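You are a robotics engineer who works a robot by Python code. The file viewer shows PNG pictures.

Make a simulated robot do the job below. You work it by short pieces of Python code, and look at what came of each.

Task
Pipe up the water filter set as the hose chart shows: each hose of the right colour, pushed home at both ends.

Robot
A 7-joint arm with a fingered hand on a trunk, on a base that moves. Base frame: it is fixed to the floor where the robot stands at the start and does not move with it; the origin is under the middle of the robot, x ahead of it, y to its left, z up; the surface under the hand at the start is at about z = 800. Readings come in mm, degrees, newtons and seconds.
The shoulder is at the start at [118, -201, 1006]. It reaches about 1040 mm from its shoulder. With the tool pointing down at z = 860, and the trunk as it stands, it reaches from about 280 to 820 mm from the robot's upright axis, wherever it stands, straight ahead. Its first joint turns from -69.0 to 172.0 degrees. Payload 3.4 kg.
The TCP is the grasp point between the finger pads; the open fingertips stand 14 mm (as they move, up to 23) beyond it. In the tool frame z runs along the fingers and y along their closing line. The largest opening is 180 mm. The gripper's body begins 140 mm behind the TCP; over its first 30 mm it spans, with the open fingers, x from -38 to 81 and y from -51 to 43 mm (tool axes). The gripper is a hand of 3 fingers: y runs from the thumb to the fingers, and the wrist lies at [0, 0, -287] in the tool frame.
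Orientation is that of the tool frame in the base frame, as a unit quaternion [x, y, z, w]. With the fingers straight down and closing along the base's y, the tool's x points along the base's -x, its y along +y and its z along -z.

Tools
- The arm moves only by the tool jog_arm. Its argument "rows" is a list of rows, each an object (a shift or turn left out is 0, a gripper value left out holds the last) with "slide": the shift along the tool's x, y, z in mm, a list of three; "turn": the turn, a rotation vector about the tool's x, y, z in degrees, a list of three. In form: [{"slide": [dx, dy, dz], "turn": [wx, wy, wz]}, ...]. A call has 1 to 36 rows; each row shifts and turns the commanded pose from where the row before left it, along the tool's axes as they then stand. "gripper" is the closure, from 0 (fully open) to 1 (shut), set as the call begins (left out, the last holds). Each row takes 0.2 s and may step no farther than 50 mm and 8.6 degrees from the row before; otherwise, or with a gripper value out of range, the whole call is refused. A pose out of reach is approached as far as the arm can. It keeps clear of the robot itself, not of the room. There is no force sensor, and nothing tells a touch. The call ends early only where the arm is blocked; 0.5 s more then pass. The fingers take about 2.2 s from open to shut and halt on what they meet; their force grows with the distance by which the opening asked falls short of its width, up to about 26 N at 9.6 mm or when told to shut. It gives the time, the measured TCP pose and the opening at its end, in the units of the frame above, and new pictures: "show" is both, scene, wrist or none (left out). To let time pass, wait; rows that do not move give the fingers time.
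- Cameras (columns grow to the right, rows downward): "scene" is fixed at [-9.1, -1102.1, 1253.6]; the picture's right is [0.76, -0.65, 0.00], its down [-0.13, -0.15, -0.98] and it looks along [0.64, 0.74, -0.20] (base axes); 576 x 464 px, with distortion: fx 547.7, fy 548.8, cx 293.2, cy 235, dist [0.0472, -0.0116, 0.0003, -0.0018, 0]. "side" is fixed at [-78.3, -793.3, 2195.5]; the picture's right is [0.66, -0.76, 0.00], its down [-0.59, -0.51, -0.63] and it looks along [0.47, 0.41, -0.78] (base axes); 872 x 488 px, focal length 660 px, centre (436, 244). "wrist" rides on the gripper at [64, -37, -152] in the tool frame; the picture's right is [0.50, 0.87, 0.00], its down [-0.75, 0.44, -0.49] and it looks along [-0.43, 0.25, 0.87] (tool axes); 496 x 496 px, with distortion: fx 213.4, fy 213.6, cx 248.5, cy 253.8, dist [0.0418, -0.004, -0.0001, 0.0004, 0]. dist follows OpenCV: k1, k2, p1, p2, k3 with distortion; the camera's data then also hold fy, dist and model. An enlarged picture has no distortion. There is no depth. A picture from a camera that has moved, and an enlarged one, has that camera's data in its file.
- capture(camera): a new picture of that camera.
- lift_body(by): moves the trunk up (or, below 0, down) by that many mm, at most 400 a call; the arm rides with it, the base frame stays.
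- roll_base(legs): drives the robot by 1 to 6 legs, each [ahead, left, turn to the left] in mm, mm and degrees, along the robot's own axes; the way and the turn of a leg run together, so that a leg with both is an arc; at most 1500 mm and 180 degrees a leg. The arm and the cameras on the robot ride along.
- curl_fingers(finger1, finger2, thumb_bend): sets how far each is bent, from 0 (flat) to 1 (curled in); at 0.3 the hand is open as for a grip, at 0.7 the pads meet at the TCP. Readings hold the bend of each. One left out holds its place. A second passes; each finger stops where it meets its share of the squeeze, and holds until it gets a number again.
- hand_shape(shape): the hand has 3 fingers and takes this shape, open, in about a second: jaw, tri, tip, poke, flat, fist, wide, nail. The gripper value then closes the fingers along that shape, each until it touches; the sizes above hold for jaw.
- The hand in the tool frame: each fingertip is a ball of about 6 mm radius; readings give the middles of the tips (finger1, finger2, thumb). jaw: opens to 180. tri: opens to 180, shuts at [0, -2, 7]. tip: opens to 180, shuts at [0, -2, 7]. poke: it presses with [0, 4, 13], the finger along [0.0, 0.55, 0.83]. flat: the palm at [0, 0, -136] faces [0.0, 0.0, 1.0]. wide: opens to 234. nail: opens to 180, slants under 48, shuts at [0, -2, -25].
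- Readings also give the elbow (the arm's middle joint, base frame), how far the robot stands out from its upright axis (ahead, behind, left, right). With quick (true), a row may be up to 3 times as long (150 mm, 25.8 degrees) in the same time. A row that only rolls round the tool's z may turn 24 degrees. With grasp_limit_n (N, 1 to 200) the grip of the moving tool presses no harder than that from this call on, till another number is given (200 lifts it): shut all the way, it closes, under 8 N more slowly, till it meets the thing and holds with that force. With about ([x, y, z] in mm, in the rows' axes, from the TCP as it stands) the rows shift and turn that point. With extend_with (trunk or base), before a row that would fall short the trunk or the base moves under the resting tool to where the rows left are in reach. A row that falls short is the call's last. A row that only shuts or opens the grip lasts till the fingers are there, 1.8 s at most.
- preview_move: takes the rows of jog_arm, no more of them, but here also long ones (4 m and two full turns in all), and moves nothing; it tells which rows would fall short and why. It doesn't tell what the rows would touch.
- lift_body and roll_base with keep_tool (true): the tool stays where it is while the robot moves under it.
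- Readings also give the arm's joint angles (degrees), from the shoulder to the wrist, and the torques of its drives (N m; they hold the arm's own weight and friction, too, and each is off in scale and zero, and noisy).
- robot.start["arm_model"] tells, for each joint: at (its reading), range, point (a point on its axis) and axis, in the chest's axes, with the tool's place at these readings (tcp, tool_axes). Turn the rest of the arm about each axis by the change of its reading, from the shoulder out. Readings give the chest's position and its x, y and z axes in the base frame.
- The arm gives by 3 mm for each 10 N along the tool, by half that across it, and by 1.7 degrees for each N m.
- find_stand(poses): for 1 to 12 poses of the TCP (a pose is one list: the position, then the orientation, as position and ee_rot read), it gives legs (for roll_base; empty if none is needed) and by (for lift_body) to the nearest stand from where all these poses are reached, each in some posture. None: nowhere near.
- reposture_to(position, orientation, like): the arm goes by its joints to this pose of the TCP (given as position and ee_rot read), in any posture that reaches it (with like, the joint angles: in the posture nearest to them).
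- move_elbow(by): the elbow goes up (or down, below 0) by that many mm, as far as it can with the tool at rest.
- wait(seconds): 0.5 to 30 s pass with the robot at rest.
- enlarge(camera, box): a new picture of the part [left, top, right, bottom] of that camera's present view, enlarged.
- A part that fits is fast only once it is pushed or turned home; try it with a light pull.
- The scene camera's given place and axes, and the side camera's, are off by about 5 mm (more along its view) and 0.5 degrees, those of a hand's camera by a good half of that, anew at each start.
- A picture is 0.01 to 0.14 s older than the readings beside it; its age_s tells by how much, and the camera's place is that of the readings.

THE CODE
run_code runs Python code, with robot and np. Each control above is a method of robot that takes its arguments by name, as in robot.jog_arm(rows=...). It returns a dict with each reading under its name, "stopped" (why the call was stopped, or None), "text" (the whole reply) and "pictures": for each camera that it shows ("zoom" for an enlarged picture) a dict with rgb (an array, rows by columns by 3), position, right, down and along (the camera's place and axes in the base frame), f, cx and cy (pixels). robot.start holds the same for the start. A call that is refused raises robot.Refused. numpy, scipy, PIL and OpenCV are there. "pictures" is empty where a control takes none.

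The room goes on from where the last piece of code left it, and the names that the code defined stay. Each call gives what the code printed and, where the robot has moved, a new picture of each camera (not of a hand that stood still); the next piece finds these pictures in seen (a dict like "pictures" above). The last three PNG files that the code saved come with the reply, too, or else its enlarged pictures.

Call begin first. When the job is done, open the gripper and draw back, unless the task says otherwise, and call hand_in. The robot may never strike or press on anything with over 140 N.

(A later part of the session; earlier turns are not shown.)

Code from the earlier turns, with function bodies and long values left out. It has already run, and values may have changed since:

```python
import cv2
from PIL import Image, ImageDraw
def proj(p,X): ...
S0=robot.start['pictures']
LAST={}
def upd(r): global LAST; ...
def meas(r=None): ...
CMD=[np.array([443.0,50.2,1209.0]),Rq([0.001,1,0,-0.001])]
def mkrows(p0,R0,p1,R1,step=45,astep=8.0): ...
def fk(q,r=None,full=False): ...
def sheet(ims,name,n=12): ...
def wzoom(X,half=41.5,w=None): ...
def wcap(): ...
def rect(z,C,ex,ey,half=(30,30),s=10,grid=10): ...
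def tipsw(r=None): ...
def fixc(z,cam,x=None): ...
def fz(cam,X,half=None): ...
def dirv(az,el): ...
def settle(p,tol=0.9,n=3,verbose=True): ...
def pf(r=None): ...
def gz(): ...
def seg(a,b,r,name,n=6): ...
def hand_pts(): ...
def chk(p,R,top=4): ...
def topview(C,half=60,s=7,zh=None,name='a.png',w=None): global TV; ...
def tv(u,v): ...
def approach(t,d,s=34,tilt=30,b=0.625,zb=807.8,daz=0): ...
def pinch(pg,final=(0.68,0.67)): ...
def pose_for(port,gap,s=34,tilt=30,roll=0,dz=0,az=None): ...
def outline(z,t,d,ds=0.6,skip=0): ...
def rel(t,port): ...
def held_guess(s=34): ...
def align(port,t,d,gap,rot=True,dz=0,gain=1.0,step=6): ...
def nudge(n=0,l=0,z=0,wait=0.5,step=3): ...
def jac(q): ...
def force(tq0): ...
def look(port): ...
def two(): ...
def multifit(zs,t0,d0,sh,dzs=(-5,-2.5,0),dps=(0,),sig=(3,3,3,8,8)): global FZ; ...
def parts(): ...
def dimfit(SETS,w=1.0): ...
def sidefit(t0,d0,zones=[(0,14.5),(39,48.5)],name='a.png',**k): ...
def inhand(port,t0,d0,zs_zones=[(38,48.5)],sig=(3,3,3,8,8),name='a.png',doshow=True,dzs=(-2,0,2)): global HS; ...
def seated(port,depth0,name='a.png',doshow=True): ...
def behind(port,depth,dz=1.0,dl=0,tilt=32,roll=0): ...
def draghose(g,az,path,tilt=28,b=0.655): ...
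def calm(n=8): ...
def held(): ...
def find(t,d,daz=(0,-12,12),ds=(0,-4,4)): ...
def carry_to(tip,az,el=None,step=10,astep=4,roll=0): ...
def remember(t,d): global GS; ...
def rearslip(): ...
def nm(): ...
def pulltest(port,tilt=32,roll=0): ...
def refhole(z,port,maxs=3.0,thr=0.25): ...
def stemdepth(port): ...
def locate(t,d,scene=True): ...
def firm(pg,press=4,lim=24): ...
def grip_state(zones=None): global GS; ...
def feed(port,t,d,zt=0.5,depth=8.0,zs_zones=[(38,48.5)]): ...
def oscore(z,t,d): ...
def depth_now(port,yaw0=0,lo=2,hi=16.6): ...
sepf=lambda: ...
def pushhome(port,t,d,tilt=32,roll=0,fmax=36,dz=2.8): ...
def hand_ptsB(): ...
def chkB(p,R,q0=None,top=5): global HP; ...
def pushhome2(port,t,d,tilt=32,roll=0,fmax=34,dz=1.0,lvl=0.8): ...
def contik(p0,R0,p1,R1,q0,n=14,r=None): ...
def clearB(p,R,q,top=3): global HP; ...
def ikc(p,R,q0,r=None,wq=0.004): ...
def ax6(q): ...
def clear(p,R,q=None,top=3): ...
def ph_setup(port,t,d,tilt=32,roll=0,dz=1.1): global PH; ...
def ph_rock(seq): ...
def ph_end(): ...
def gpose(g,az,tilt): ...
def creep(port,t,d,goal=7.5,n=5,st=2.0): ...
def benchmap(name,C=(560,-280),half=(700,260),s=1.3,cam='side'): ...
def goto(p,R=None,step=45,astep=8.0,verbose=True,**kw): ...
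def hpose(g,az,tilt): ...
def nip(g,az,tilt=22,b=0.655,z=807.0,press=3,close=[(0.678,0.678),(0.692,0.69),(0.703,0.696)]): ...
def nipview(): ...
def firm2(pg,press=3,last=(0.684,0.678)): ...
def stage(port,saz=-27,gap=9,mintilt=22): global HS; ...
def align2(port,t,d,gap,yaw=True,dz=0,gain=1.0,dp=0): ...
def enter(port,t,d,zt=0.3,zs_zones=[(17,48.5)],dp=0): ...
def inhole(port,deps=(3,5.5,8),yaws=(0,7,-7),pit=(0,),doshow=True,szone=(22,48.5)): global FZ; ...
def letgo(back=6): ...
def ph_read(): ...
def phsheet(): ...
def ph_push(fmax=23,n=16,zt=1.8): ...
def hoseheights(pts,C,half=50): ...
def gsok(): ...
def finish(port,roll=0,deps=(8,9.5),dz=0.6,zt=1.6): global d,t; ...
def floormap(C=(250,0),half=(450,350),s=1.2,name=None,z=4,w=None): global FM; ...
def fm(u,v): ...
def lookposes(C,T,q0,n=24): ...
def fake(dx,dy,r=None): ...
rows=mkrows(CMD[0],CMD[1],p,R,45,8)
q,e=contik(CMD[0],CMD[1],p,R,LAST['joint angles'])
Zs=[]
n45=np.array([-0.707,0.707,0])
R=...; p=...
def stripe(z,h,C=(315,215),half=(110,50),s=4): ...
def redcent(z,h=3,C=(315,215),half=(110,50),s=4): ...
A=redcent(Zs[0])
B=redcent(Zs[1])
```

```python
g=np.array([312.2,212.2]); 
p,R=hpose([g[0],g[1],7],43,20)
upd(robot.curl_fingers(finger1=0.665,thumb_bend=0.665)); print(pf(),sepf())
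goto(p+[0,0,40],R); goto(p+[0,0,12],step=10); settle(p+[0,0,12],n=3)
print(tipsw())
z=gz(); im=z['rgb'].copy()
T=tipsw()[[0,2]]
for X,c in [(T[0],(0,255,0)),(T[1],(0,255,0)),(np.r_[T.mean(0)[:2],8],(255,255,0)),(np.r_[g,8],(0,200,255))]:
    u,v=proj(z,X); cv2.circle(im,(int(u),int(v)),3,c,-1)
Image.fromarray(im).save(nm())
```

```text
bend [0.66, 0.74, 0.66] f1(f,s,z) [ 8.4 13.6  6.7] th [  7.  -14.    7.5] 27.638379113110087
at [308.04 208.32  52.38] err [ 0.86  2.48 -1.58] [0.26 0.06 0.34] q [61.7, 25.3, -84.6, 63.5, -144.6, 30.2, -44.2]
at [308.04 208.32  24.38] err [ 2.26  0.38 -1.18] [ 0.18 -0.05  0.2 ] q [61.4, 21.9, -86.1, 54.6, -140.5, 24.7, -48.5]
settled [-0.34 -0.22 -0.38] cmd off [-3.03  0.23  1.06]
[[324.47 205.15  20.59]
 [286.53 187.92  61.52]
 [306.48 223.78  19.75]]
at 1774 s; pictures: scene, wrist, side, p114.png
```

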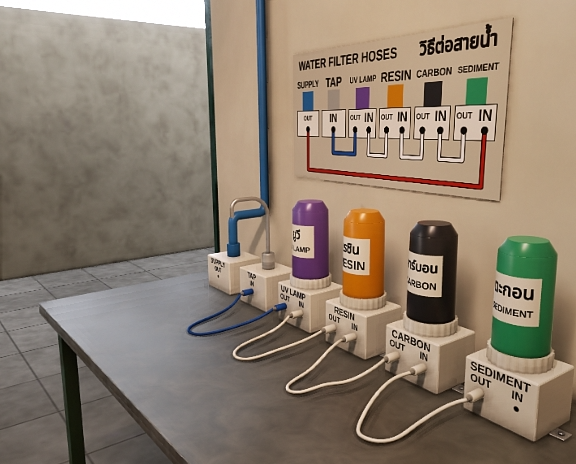

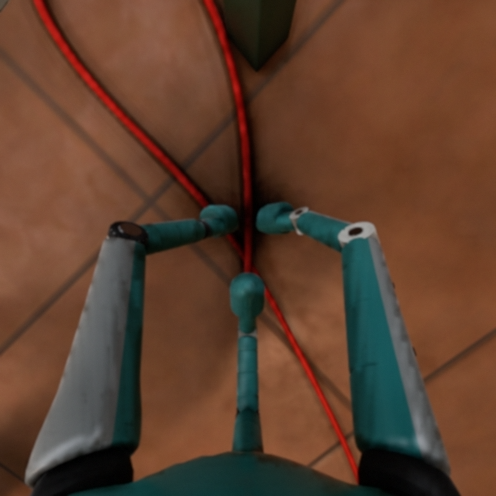

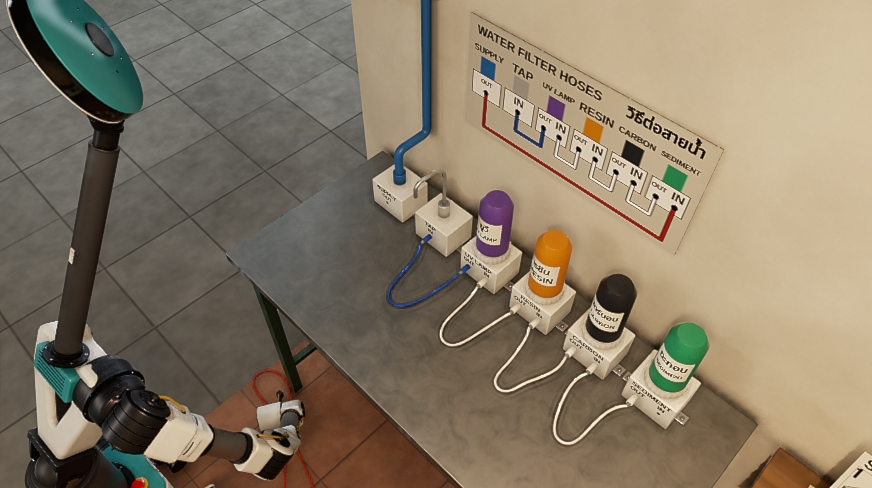

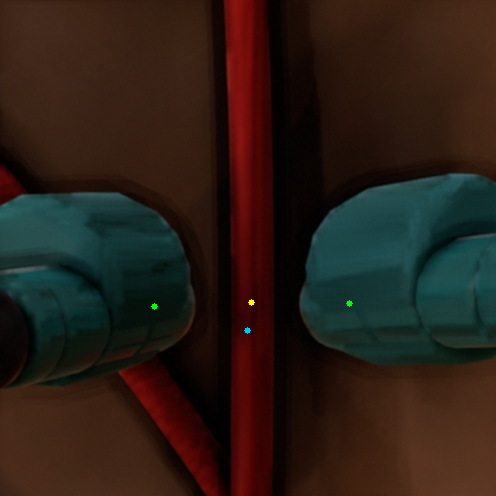

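```python
g=g+3*dirv(43,0)[:2]
p,R=hpose([g[0],g[1],7],43,20)
goto(CMD[0]+3*dirv(43,0),verbose=False); settle(p+[0,0,12],n=2)
tq0=np.array(LAST['joint torques']); ims=[]
for dz in [-6,-4,-2.5]:
    goto(CMD[0]+[0,0,dz],step=3,verbose=False); upd(robot.wait(seconds=0.5)); print('off',meas()[0]-p,force(tq0),tipsw()[[0,2],2],pf())
ims.append(gz()['rgb']); sheet(ims,nm())
```

```text
settled [ 1.46  1.93 -0.38] cmd off [-1.01  0.44  0.85]
off [-0.04  1.13  5.02] [ 0.  -0.2 -0.6] [13.99 13.15] bend [0.66, 0.74, 0.66] f1(f,s,z) [ 8.4 13.6  6.7] th [  7.8 -12.3   7.4]
off [-0.54  0.53  1.62] [-0.1  0.1 -1.9] [10.59  9.75] bend [0.66, 0.74, 0.66] f1(f,s,z) [ 8.4 13.6  6.7] th [  7.8 -12.3   7.4]
off [-1.04  1.03 -0.68] [ 1.   1.2 -5. ] [7.23 7.45] bend [0.66, 0.74, 0.66] f1(f,s,z) [ 8.1 12.6  7.7] th [  7.8 -12.3   7.4]
at 1781 s; pictures: scene, wrist, side, p115.png
```

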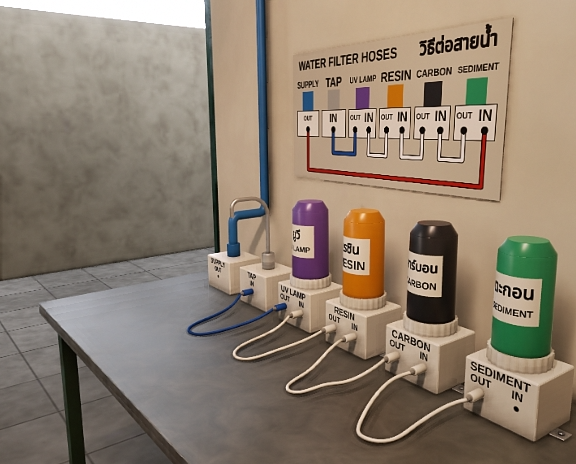

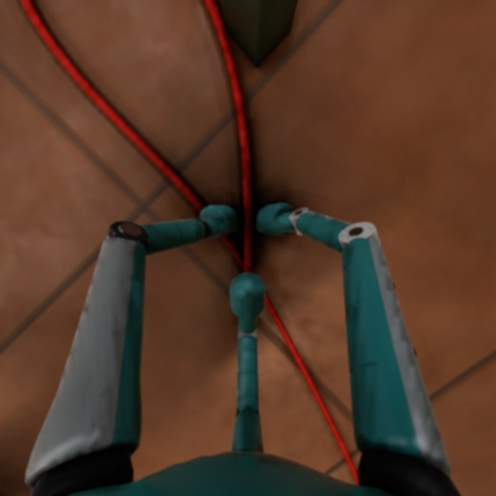

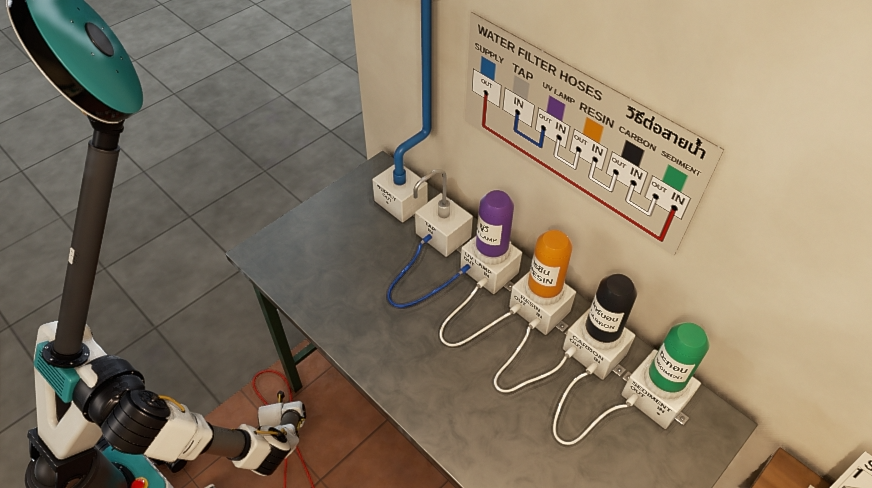

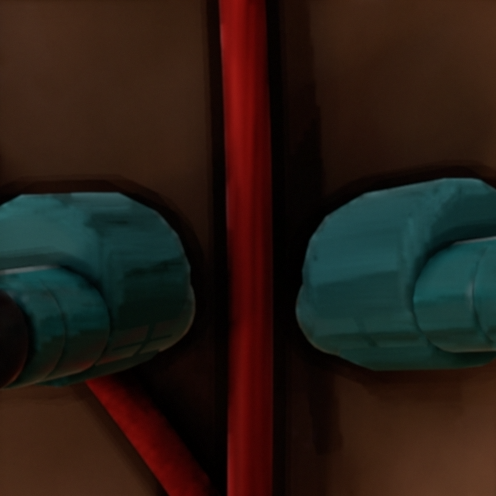

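```python
goto(CMD[0]+[0,0,-2],step=3,verbose=False); upd(robot.wait(seconds=0.5)); print('off',meas()[0]-p,force(tq0),tipsw()[[0,2],2],pf())
for bb in [(0.678,0.678),(0.692,0.69),(0.703,0.697),(0.712,0.702)]:
    upd(robot.curl_fingers(finger1=bb[0],thumb_bend=bb[1])); print(pf(),'sep %.1f'%sepf(),tipsw()[[0,2],2])
ims=[gz()['rgb']]
goto(CMD[0]+[0,0,30],step=5,verbose=False); upd(robot.wait(seconds=0.5)); print(pf(),'sep %.1f'%sepf())
ims.append(gz()['rgb']); sheet(ims,nm())
```

```text
off [ 1.36  1.33 -1.18] [ 2.9  1.2 -9.9] [7.62 6.47] bend [0.67, 0.74, 0.66] f1(f,s,z) [ 7.3 12.8  6.5] th [  6.7 -12.3   7.5]
bend [0.67, 0.74, 0.67] f1(f,s,z) [ 7.4 11.1  7.2] th [  6.1 -11.5   6.7] sep 22.7 [10.69 10.67]
bend [0.66, 0.74, 0.68] f1(f,s,z) [ 8.5 12.1  7.9] th [ 4.6 -8.6  6.4] sep 21.1 [10.55 10.51]
bend [0.68, 0.74, 0.69] f1(f,s,z) [5.4 9.5 7.2] th [ 3.9 -7.3  7.3] sep 16.9 [9.24 8.66]
bend [0.69, 0.74, 0.69] f1(f,s,z) [5.9 7.9 6.3] th [ 3.9 -7.3  7.3] sep 15.4 [10.37  8.76]
bend [0.69, 0.74, 0.7] f1(f,s,z) [4.5 7.1 6.6] th [ 4.8 -7.6  8.2] sep 14.9
at 1790 s; pictures: scene, wrist, side, p116.png
```

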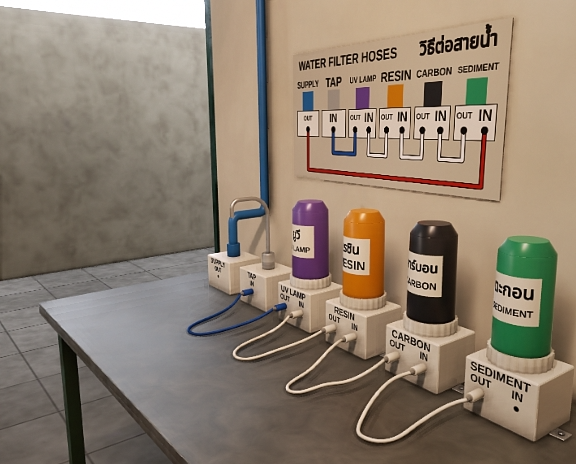

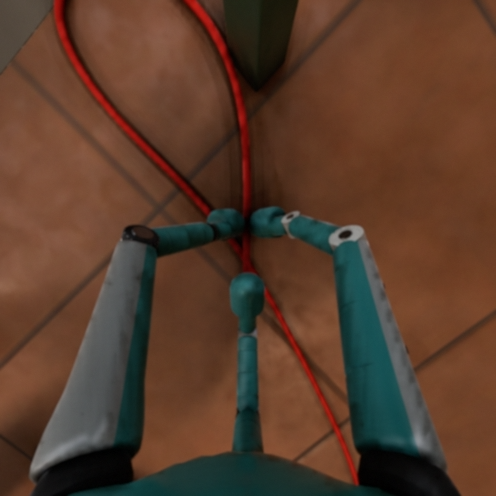

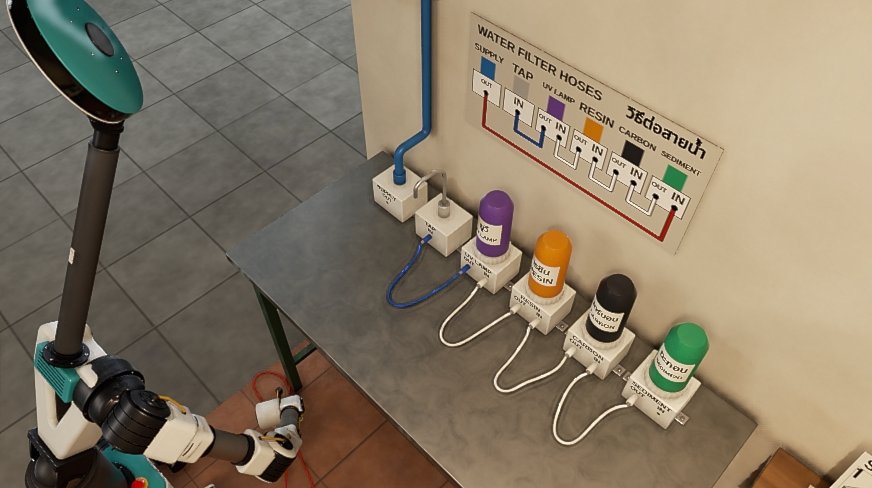

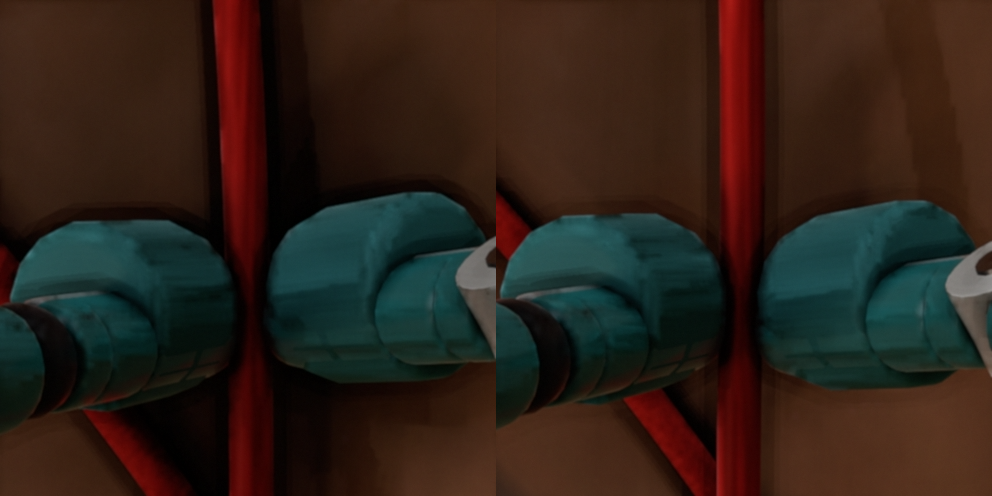

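```python
def gapim():
    z=gz(); a=z['rgb'].astype(int); teal=(a[...,1]>a[...,0]+2)&(a[...,2]>a[...,0])
    teal=cv2.morphologyEx(teal.astype(np.uint8),cv2.MORPH_OPEN,np.ones((5,5),np.uint8))
    best=1e9
    for v in range(250,370):
        L=np.nonzero(teal[v,:246])[0]; Rr=np.nonzero(teal[v,246:])[0]
        if len(L) and len(Rr): best=min(best,246+Rr[0]-L[-1])
    return z['rgb'],best
def hmove(g,az,tilt,step=15,astep=3,**kw):
    p,R=hpose(g,az,tilt); goto(p,R,step=step,astep=astep,verbose=False,**kw); upd(robot.wait(seconds=0.7)); im,gp=gapim()
    print(np.round(g),'gap',gp,'sep %.1f'%sepf(),'q',np.round(LAST['joint angles']),'elbow',LAST['elbow']); return im
im,gp=gapim(); print(gp)
ims=[im]
ims.append(hmove([295,200,120],43,20,step=10))
ims.append(hmove([260,180,260],43,20,step=12))
sheet(ims,nm())
```

```text
33
[295 200 120] gap 32 sep 14.9 q [  62.   35.  -82.   85. -149.   41.  -38.] elbow [108.9, -145.5, 603.5]
[260 180 260] gap 33 sep 14.9 q [  64.   49.  -78.  114. -148.   57.  -32.] elbow [92.5, -216.6, 660.7]
at 1797 s; pictures: scene, wrist, side, p117.png
```

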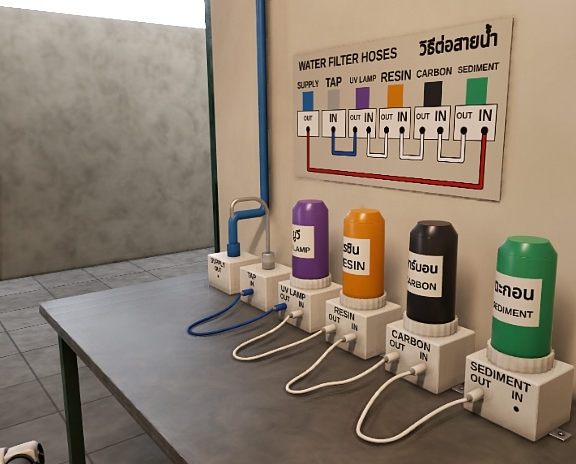

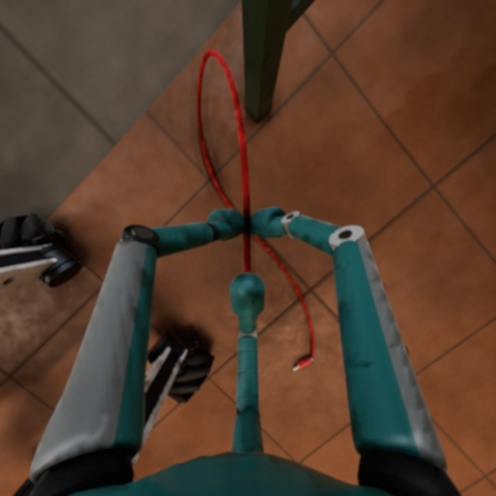

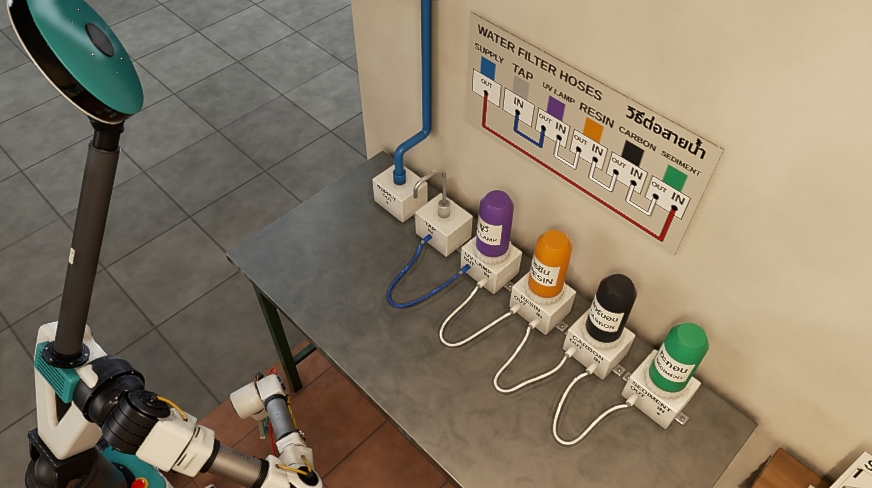

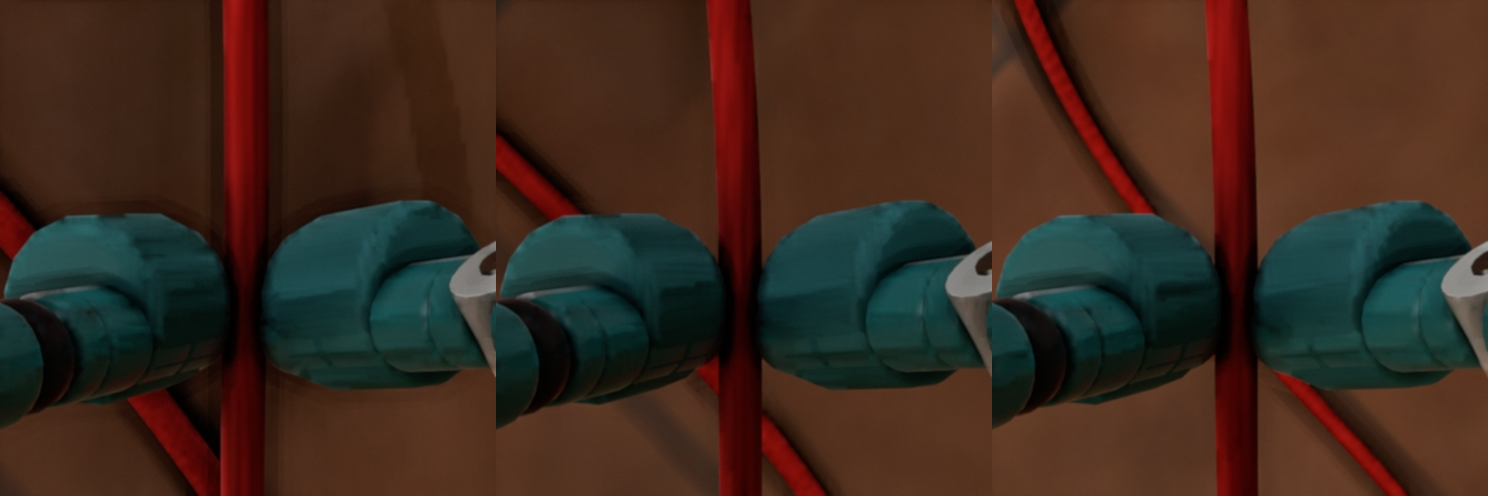

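```python
ims=[hmove([215,160,330],43,20,step=12)]
for by in [130,135]:
    r=upd(robot.lift_body(by=by)); CMD[0],CMD[1]=meas(); upd(robot.wait(seconds=0.7)); im,gp=gapim(); ims.append(im)
    print(r['stopped'],r['position'],gp,r['joint angles'],r['elbow'],r['chest position'],r['trunk travel left (down, up)'])
    if gp<26: break
sheet(ims,nm())
```

```text
[215 160 330] gap 33 sep 14.9 q [  65.   57.  -77.  130. -148.   64.  -27.] elbow [72.8, -253.9, 693.4]
None [212.4, 154.5, 463.6] 34 [43.4, 52.5, -62.9, 119.1, -139.9, 64.4, -41.8] [-2.1, -237.5, 802.7] [-144.7, 249.3, 1033.0] [-138.0, 404.0]
None [212.9, 153.9, 598.1] 34 [35.3, 48.6, -60.6, 110.1, -134.6, 64.1, -48.9] [-36.5, -218.4, 935.5] [-202.4, 250.2, 1166.5] [-273.0, 269.0]
at 1806 s; pictures: scene, wrist, side, p118.png
```

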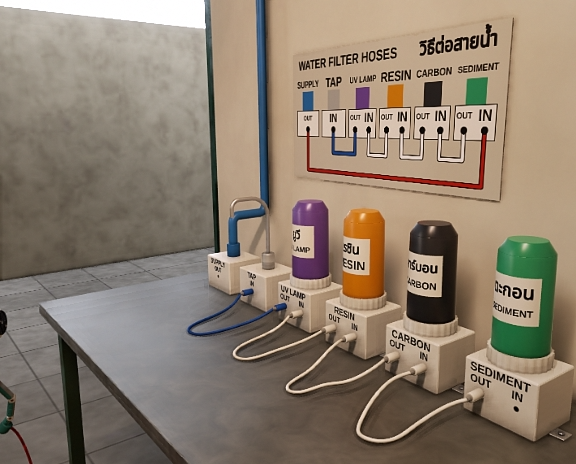

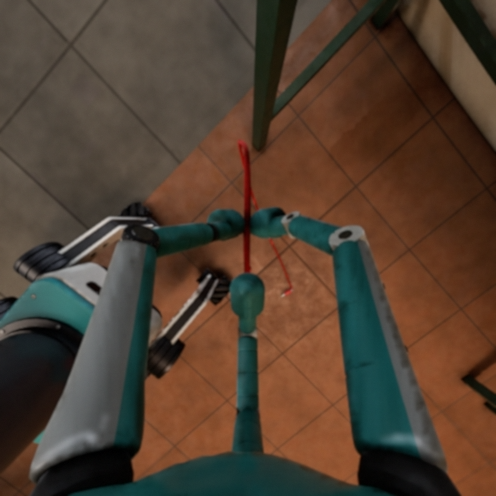

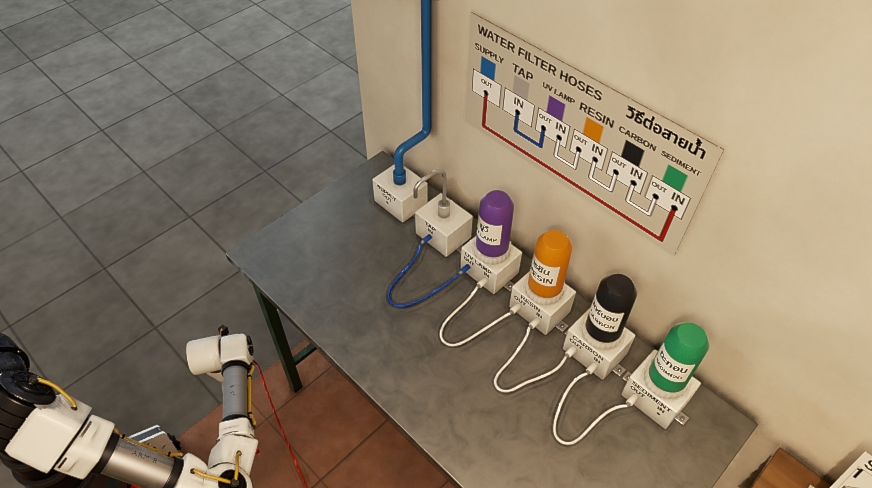

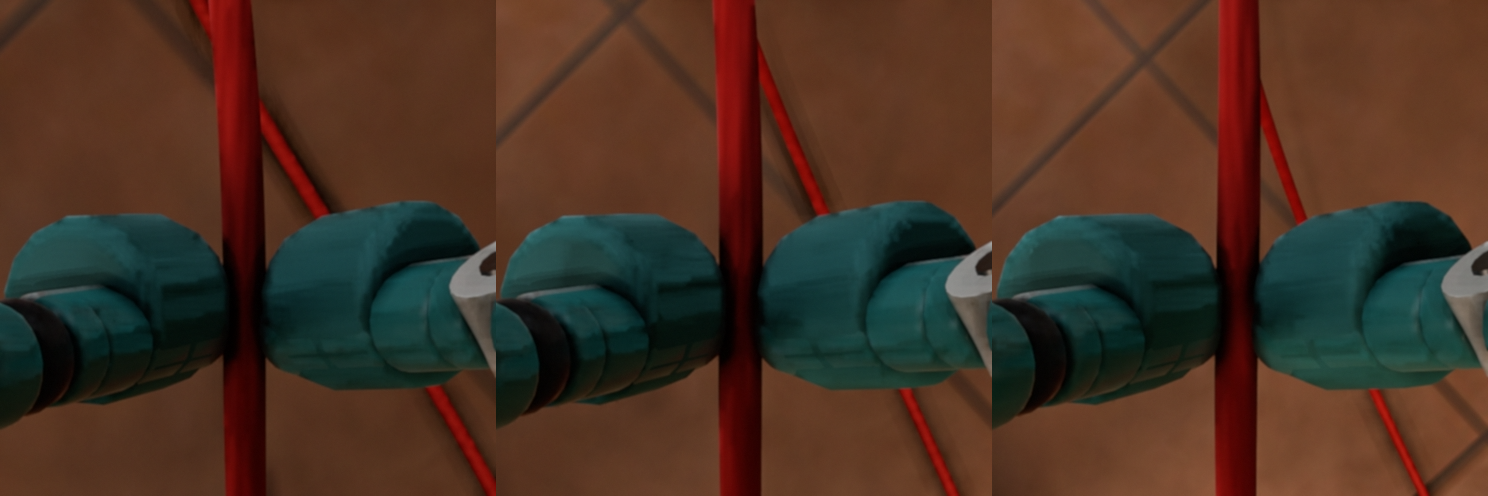

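```python
ims=[]
for by in [130,130]:
    r=upd(robot.lift_body(by=by)); CMD[0],CMD[1]=meas(); upd(robot.wait(seconds=0.7)); im,gp=gapim()
    print(r['stopped'],r['position'],gp,r['joint angles'],r['elbow'],r['chest position'],r['trunk travel left (down, up)'],r['stands out'])
    if gp<26: break
ims=[im,hmove([240,120,1020],43,20,step=12)]
ims.append(fz('scene',meas()[0])['rgb'])
sheet(ims,nm())
```

```text
None [211.8, 154.5, 729.9] 34 [33.4, 47.1, -61.7, 106.1, -133.0, 63.4, -50.7] [-47.0, -209.5, 1066.5] [-227.5, 249.2, 1296.3] [-403.0, 139.0] [493.0, 274.0, 264.0, 551.0]
None [212.0, 153.3, 860.4] 33 [33.3, 46.9, -62.2, 105.6, -132.6, 63.3, -50.7] [-48.6, -208.5, 1198.6] [-232.6, 248.2, 1425.6] [-533.0, 9.0] [492.0, 274.0, 264.0, 551.0]
[ 240  120 1020] gap 33 sep 14.9 q [  45.   55.  -54.  116. -116.   77.  -52.] elbow [-34.3, -247.8, 1265.1]
at 1817 s; pictures: scene, wrist, side, p119.png
```

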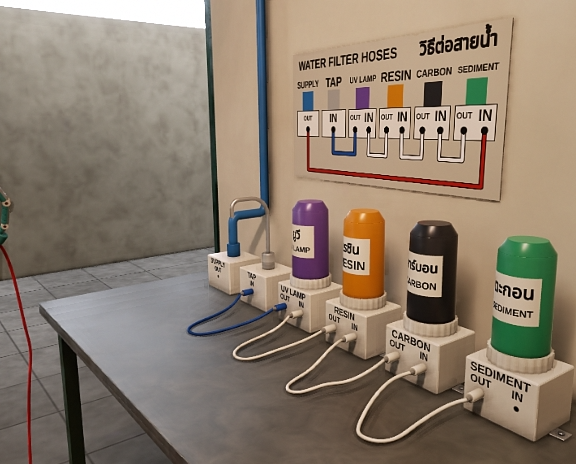

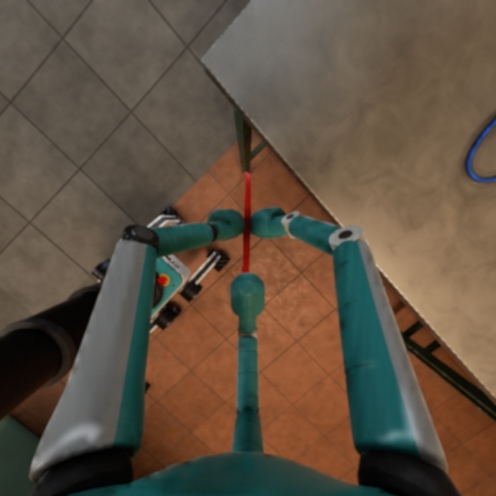

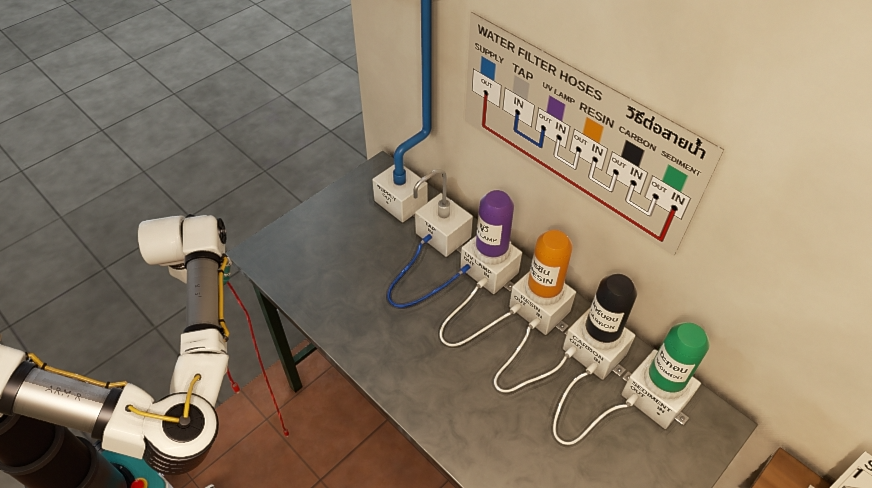

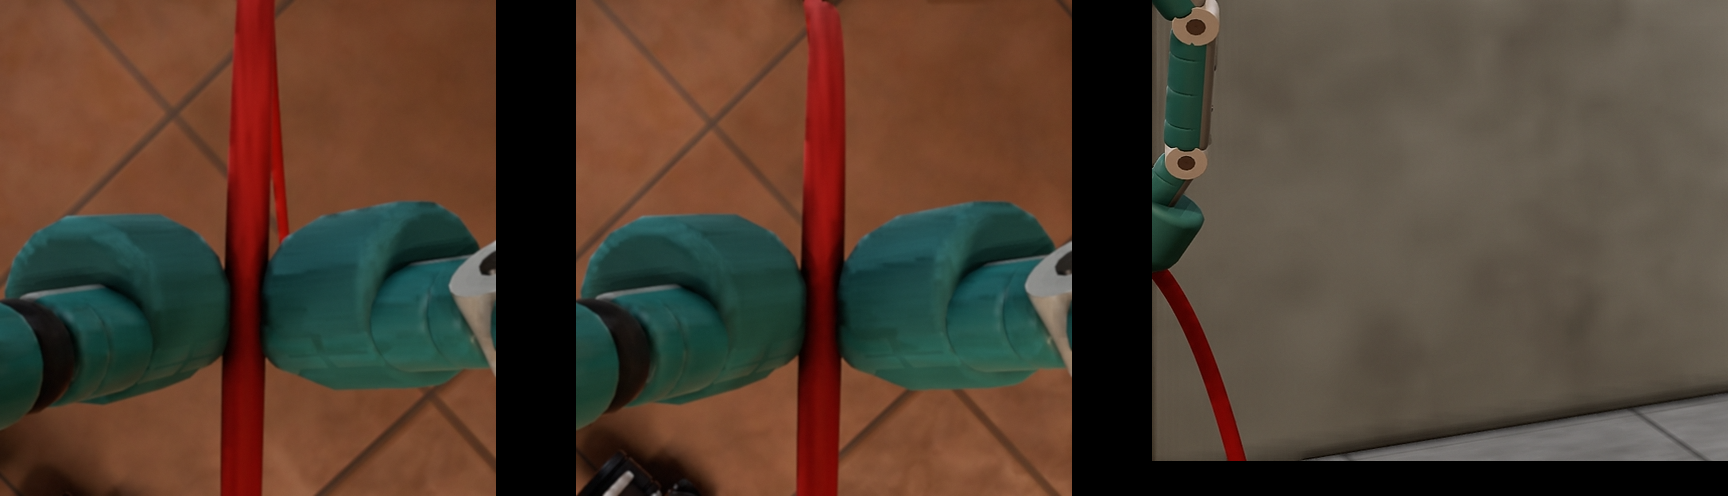

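```python
zs=fixc(robot.capture(camera='scene')['pictures']['scene'],'scene'); zd=fixc(robot.capture(camera='side')['pictures']['side'],'side')
from scipy.optimize import least_squares
def hang(uv_side,u_scene,v_scene):
    def f(x):
        return np.r_[proj(zd,x[:3])-uv_side, proj(zs,np.r_[x[:2],x[3]])-[u_scene,v_scene]]
    return least_squares(f,[300,150,100,500]).x
print(hang([287,437],29,440), meas()[0])
# short leg: assume it hangs in the hand's vertical plane
o=zd['position']; d=zd['along']+zd['right']*(238-zd['cx'])/zd['f']+zd['down']*(393-zd['cy'])/zd['f']
for z in [600,650,700,750,800]: print(o+d*(z-o[2])/d[2])
q0=np.array(LAST['joint angles']); sh=fk(q0,full=True)[2][1]; print('shoulder',sh)
for rad,a in [(450,0),(550,0),(600,0),(500,-30),(600,-30),(650,-30)]:
  for tilt in [25,35,45,55]:
    g=np.r_[sh[:2]+rad*dirv(a,0)[:2],1800]; p,R=hpose(g,a,tilt); q,e=contik(CMD[0],CMD[1],p,R,q0,n=8); print(rad,a,tilt,q.round(0),round(e,1))
```

```text
[ 300.97  258.96 -163.6   486.92] [ 235.2  115.9 1024.6]
[173.56 107.3  600.  ]
[165.75  79.16 650.  ]
[157.94  51.02 700.  ]
[150.12  22.88 750.  ]
[142.31  -5.26 800.  ]
shoulder [-217.94   48.35 1423.58]
450 0 25 [ 165.   16. -139.   33.  -39.  115.  -53.] 0.1
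450 0 35 [157.  28. -97.  49. -74. 115. -37.] 0.0
450 0 45 [149.  34. -76.  64. -89. 115. -29.] 0.0
450 0 55 [141.  38. -61.  77. -99. 115. -24.] 0.0
550 0 25 [ 151.    7. -147.    8.  -35.  115.  -63.] 14.4
550 0 35 [146.  17. -80.  26. -95. 115. -51.] 0.0
550 0 45 [ 138.   26.  -62.   50. -108.  114.  -40.] 0.0
550 0 55 [ 130.   31.  -50.   66. -116.  113.  -34.] 0.0
600 0 25 [ 142.    6.  -17.    6. -164.  115.  -65.] 28.9
600 0 35 [ 142.    6.  -17.    7. -164.  113.  -64.] 2.9
600 0 45 [ 135.   21.  -55.   40. -118.  112.  -47.] 0.0
600 0 55 [ 129.   28.  -50.   59. -120.  109.  -39.] 0.0
500 -30 25 [ 167.   27. -147.   27.  -60.  115.  -51.] 11.8
500 -30 35 [ 167.   35. -123.   40.  -82.  115.  -43.] 0.0
500 -30 45 [ 164.   44. -103.   57.  -98.  115.  -34.] 0.0
500 -30 55 [ 159.   51.  -89.   72. -109.  115.  -29.] 0.0
600 -30 25 [ 149.   23.  -43.    6. -164.  115.  -65.] 28.9
600 -30 35 [ 149.   23.  -42.    7. -164.  113.  -64.] 2.9
600 -30 45 [ 149.   40.  -82.   40. -119.  112.  -47.] 0.0
600 -30 55 [ 141.   48.  -66.   60. -128.  112.  -41.] 0.0
650 -30 25 [ 146.   24.  -41.    7. -164.  108.  -64.] 44.7
650 -30 35 [ 146.   24.  -41.    7. -164.  106.  -64.] 18.5
650 -30 45 [ 145.   33.  -70.   24. -132.  107.  -56.] 0.0
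650 -30 55 [ 134.   43.  -54.   52. -140.  109.  -48.] 0.0
at 1817 s; pictures: none, as the robot has not moved
```

```python
W=[([235,100,1300],25,25),([230,70,1560],10,33),([230,50,1830],0,45)]
p0,R0=CMD; q=np.array(LAST['joint angles']); rows=[]
for g_,a,t in W:
    p,R=hpose(g_,a,t); q,e=contik(p0,R0,p,R,q); print(g_,q.round(0),round(e,1),fk(q,full=True)[2][3].round(0)); rows+=mkrows(p0,R0,p,R,45,8); p0,R0=p,R
print(len(rows),robot.preview_move(rows=rows[:36])['text'][:600])
```

```text
[235, 100, 1300] [ 76.  53. -45. 121. -97. 103. -25.] 0.0 [  27. -247. 1384.]
[230, 70, 1560] [118.  48. -59.  99. -85. 114. -16.] 0.0 [  18. -221. 1569.]
[230, 50, 1830] [154.  31. -82.  55. -86. 114. -34.] 0.0 [ -71. -123. 1737.]
19 every row is in reach
fingertips at the last pose, as now bent (base frame): [[230.0, 38.0, 1830.0], [178.0, 45.0, 1853.0], [230.0, 54.0, 1829.0]]
at 1817 s; pictures: scene, wrist, side
```

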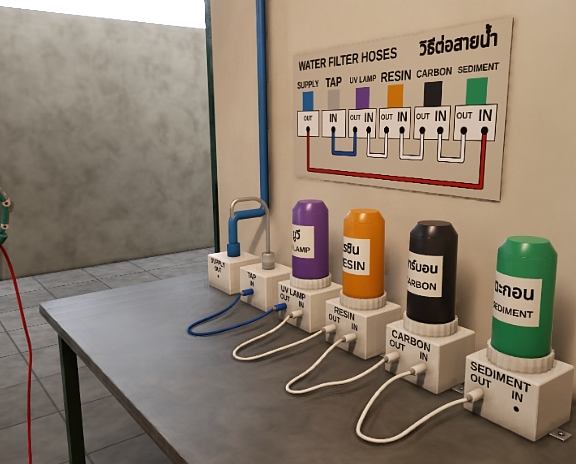

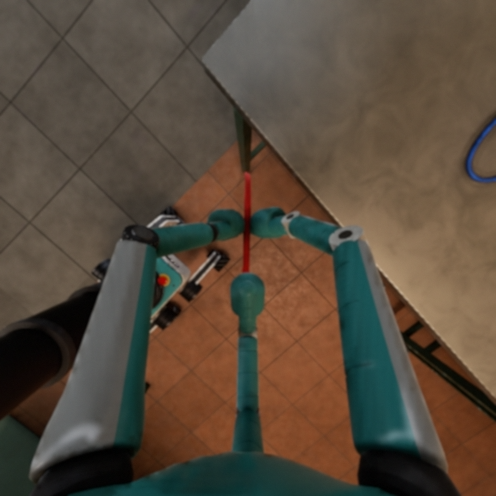

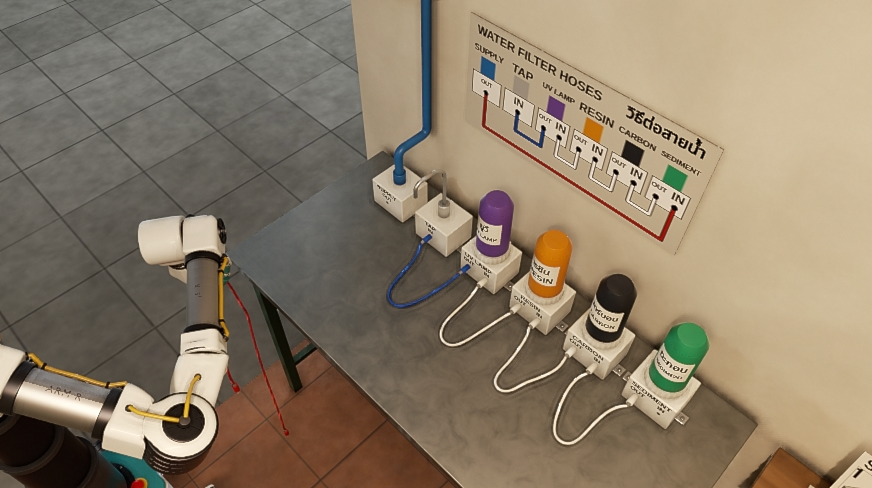

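```python
ims=[]
for g_,a,t in W:
    ims.append(hmove(g_,a,t,step=15,astep=2))
    if gapim()[1]<27: break
sheet(ims,nm())
```

```text
[ 235  100 1300] gap 33 sep 14.9 q [ 74.  54. -44. 121. -97. 103. -25.] elbow [24.3, -243.9, 1384.7]
[ 230   70 1560] gap 30 sep 14.9 q [127.  52. -72. 102. -79. 106. -16.] elbow [-16.3, -233.8, 1594.5]
[ 230   50 1830] gap 29 sep 14.9 q [155.  33. -84.  58. -84. 113. -32.] elbow [-77.4, -126.6, 1745.1]
at 1833 s; pictures: scene, wrist, side, p120.png
```

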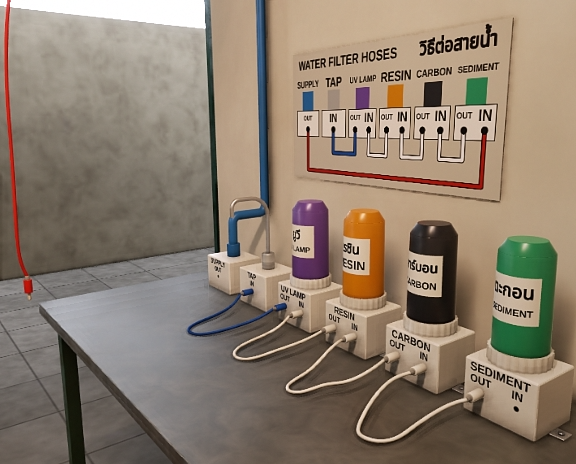

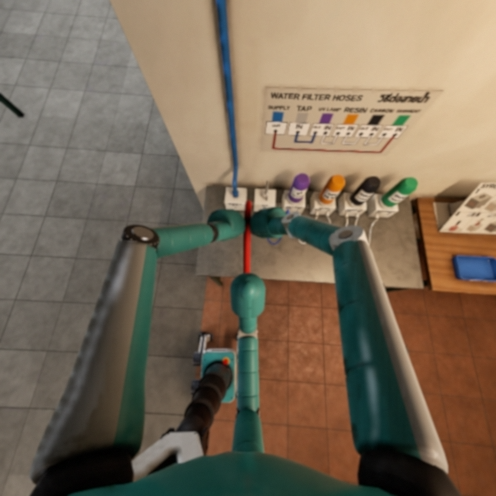

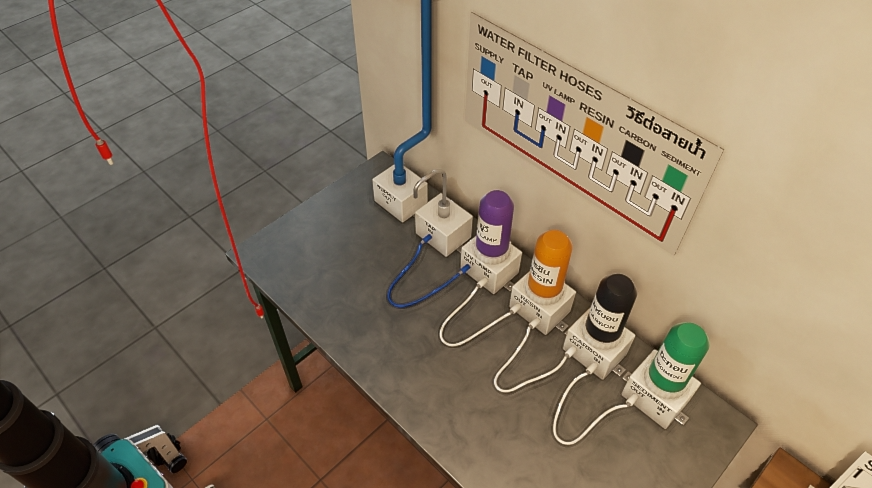

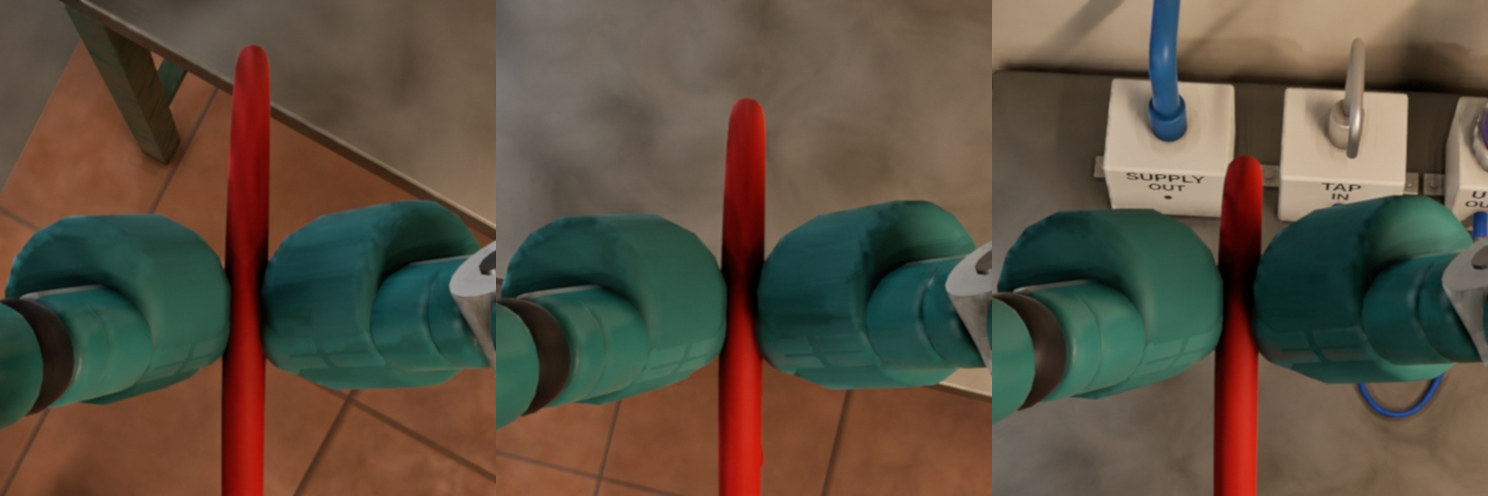

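```python
def tri2(uv_scene,uv_side):
    zs=fixc(S0['scene'],'scene'); zd=fixc(S0['side'],'side')
    s=least_squares(lambda x: np.r_[proj(zs,x)-uv_scene,proj(zd,x)-uv_side],[400,0,900]); return s.x.round(0),np.abs(s.fun).max().round(1)
X,e=tri2([30,299],[263,319]); print(X,e)
assert X[2]>835
r=upd(robot.roll_base(legs=[[170,0,0]])); print(r['stopped'],r['robot x, y, heading'],r['t']); upd(robot.wait(seconds=1.5)); print(gapim()[1])
r=upd(robot.roll_base(legs=[[50,-600,0]])); print(r['stopped'],r['robot x, y, heading'],r['t']); upd(robot.wait(seconds=2)); im,gp=gapim(); print(gp)
CMD[0],CMD[1]=meas(); print(CMD[0],LAST['stands out']); sheet([im],nm())
```

```text
[280.  39. 906.] 0.2
None [-66.7, 256.1, -0.3] 1835.2
30
None [-17.6, -348.3, 0.2] 1840.7
32
[ 439.8 -554.2 1831.2] [477.0, 280.0, 269.0, 462.0]
at 1843 s; pictures: scene, wrist, side, p121.png
```

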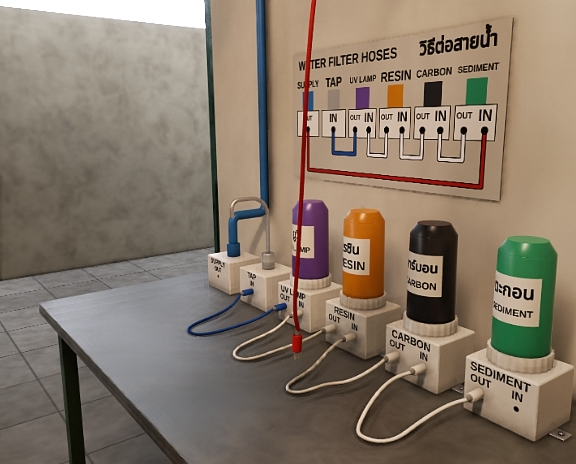

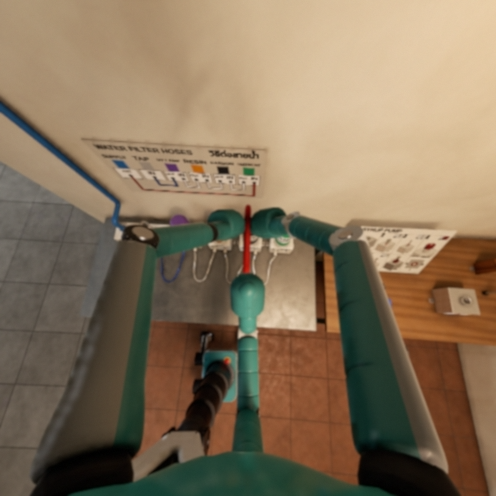

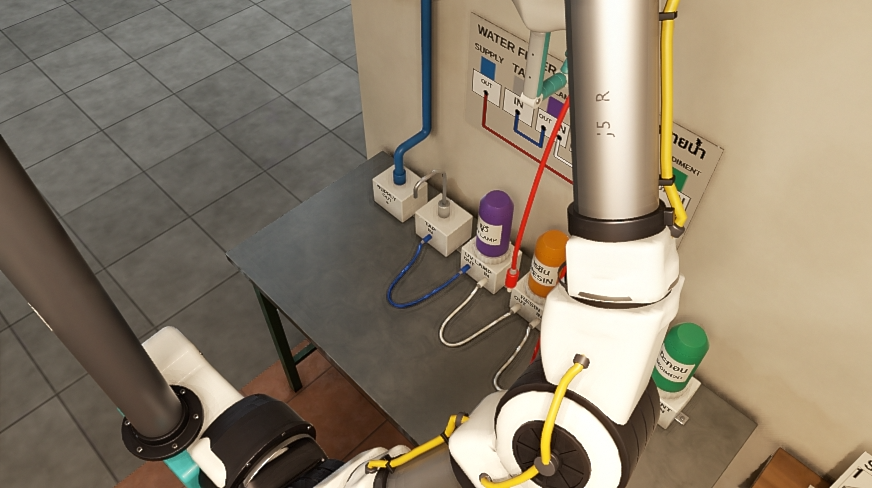

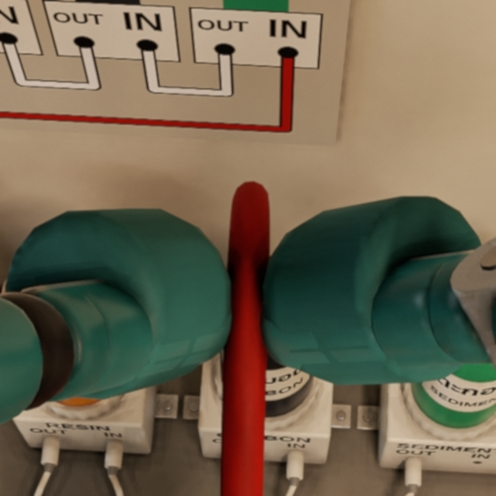

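```python
def simpath(W,p0=None,R0=None,q=None,r=None):
    p0=CMD[0] if p0 is None else p0; R0=CMD[1] if R0 is None else R0; q=np.array(LAST['joint angles']) if q is None else q; r=dict(r or LAST)
    for w_ in W:
        if w_[0]=='base':
            d=np.array(w_[1],float); r['chest position']=list(np.array(r['chest position'])+d); p0=p0+d; print('base/trunk',d,p0.round(0)); continue
        p,R=hpose(*w_); q,e=contik(p0,R0,p,R,q,n=6,r=r); print(w_,q.round(0),round(e,1),'elbow',fk(q,r,full=True)[2][3].round(0)); p0,R0=p,R
W=[([590,-830,1770],-25,50),([590,-830,1725],-25,48),([540,-790,1665],-30,44),([480,-720,1580],-40,40),([490,-560,1440],-55,30),('base',[0,500,0]),('base',[0,0,-200]),([620,30,1170],-95,20),([490,90,810],-95,20)]
simpath(W)
```

```text
([590, -830, 1770], -25, 50) [ 149.   44.  -97.   49. -103.   97.  -41.] 0.0 elbow [ 160. -794. 1685.]
([590, -830, 1725], -25, 48) [ 147.   48.  -98.   57. -102.   98.  -37.] 0.0 elbow [ 156. -818. 1662.]
([540, -790, 1665], -30, 44) [ 148.   54.  -99.   75. -100.  105.  -20.] 0.0 elbow [ 138. -842. 1643.]
([480, -720, 1580], -40, 40) [ 149.   54. -104.   95.  -94.  112.    7.] 0.0 elbow [ 135. -845. 1641.]
([490, -560, 1440], -55, 30) [ 137.   35. -110.   96.  -81.  106.   45.] 0.0 elbow [ 232. -749. 1668.]
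base/trunk [  0. 500.   0.] [ 486.  -55. 1444.]
base/trunk [   0.    0. -200.] [ 486.  -55. 1244.]
([620, 30, 1170], -95, 20) [ 119.    8. -118.   44.  -71.  108.   62.] 0.0 elbow [ 344.  -78. 1406.]
([490, 90, 810], -95, 20) [  97.   10. -124.   78.  -83.   79.   99.] 0.0 elbow [ 383.  -94. 1262.]
at 1843 s; pictures: none, as the robot has not moved
```

```python
def sc(box=None):
    r=robot.capture(camera='scene') if box is None else robot.enlarge(camera='scene',box=box)
    return r['pictures']['scene' if box is None else 'zoom']['rgb']
ims=[]
hmove([590,-830,1770],-25,50,step=12,astep=2); upd(robot.wait(seconds=2)); ims.append(sc())
hmove([590,-830,1728],-25,49,step=8,astep=2); ims.append(sc())
sheet(ims,nm())
```

```text
[ 590 -830 1770] gap 32 sep 16.0 q [ 148.   44.  -93.   50. -106.   99.  -40.] elbow [165.6, -791.8, 1683.3]
[ 590 -830 1728] gap 32 sep 16.0 q [ 147.   49.  -96.   59. -104.   98.  -35.] elbow [157.7, -817.2, 1661.1]
at 1856 s; pictures: scene, wrist, side, p122.png
```

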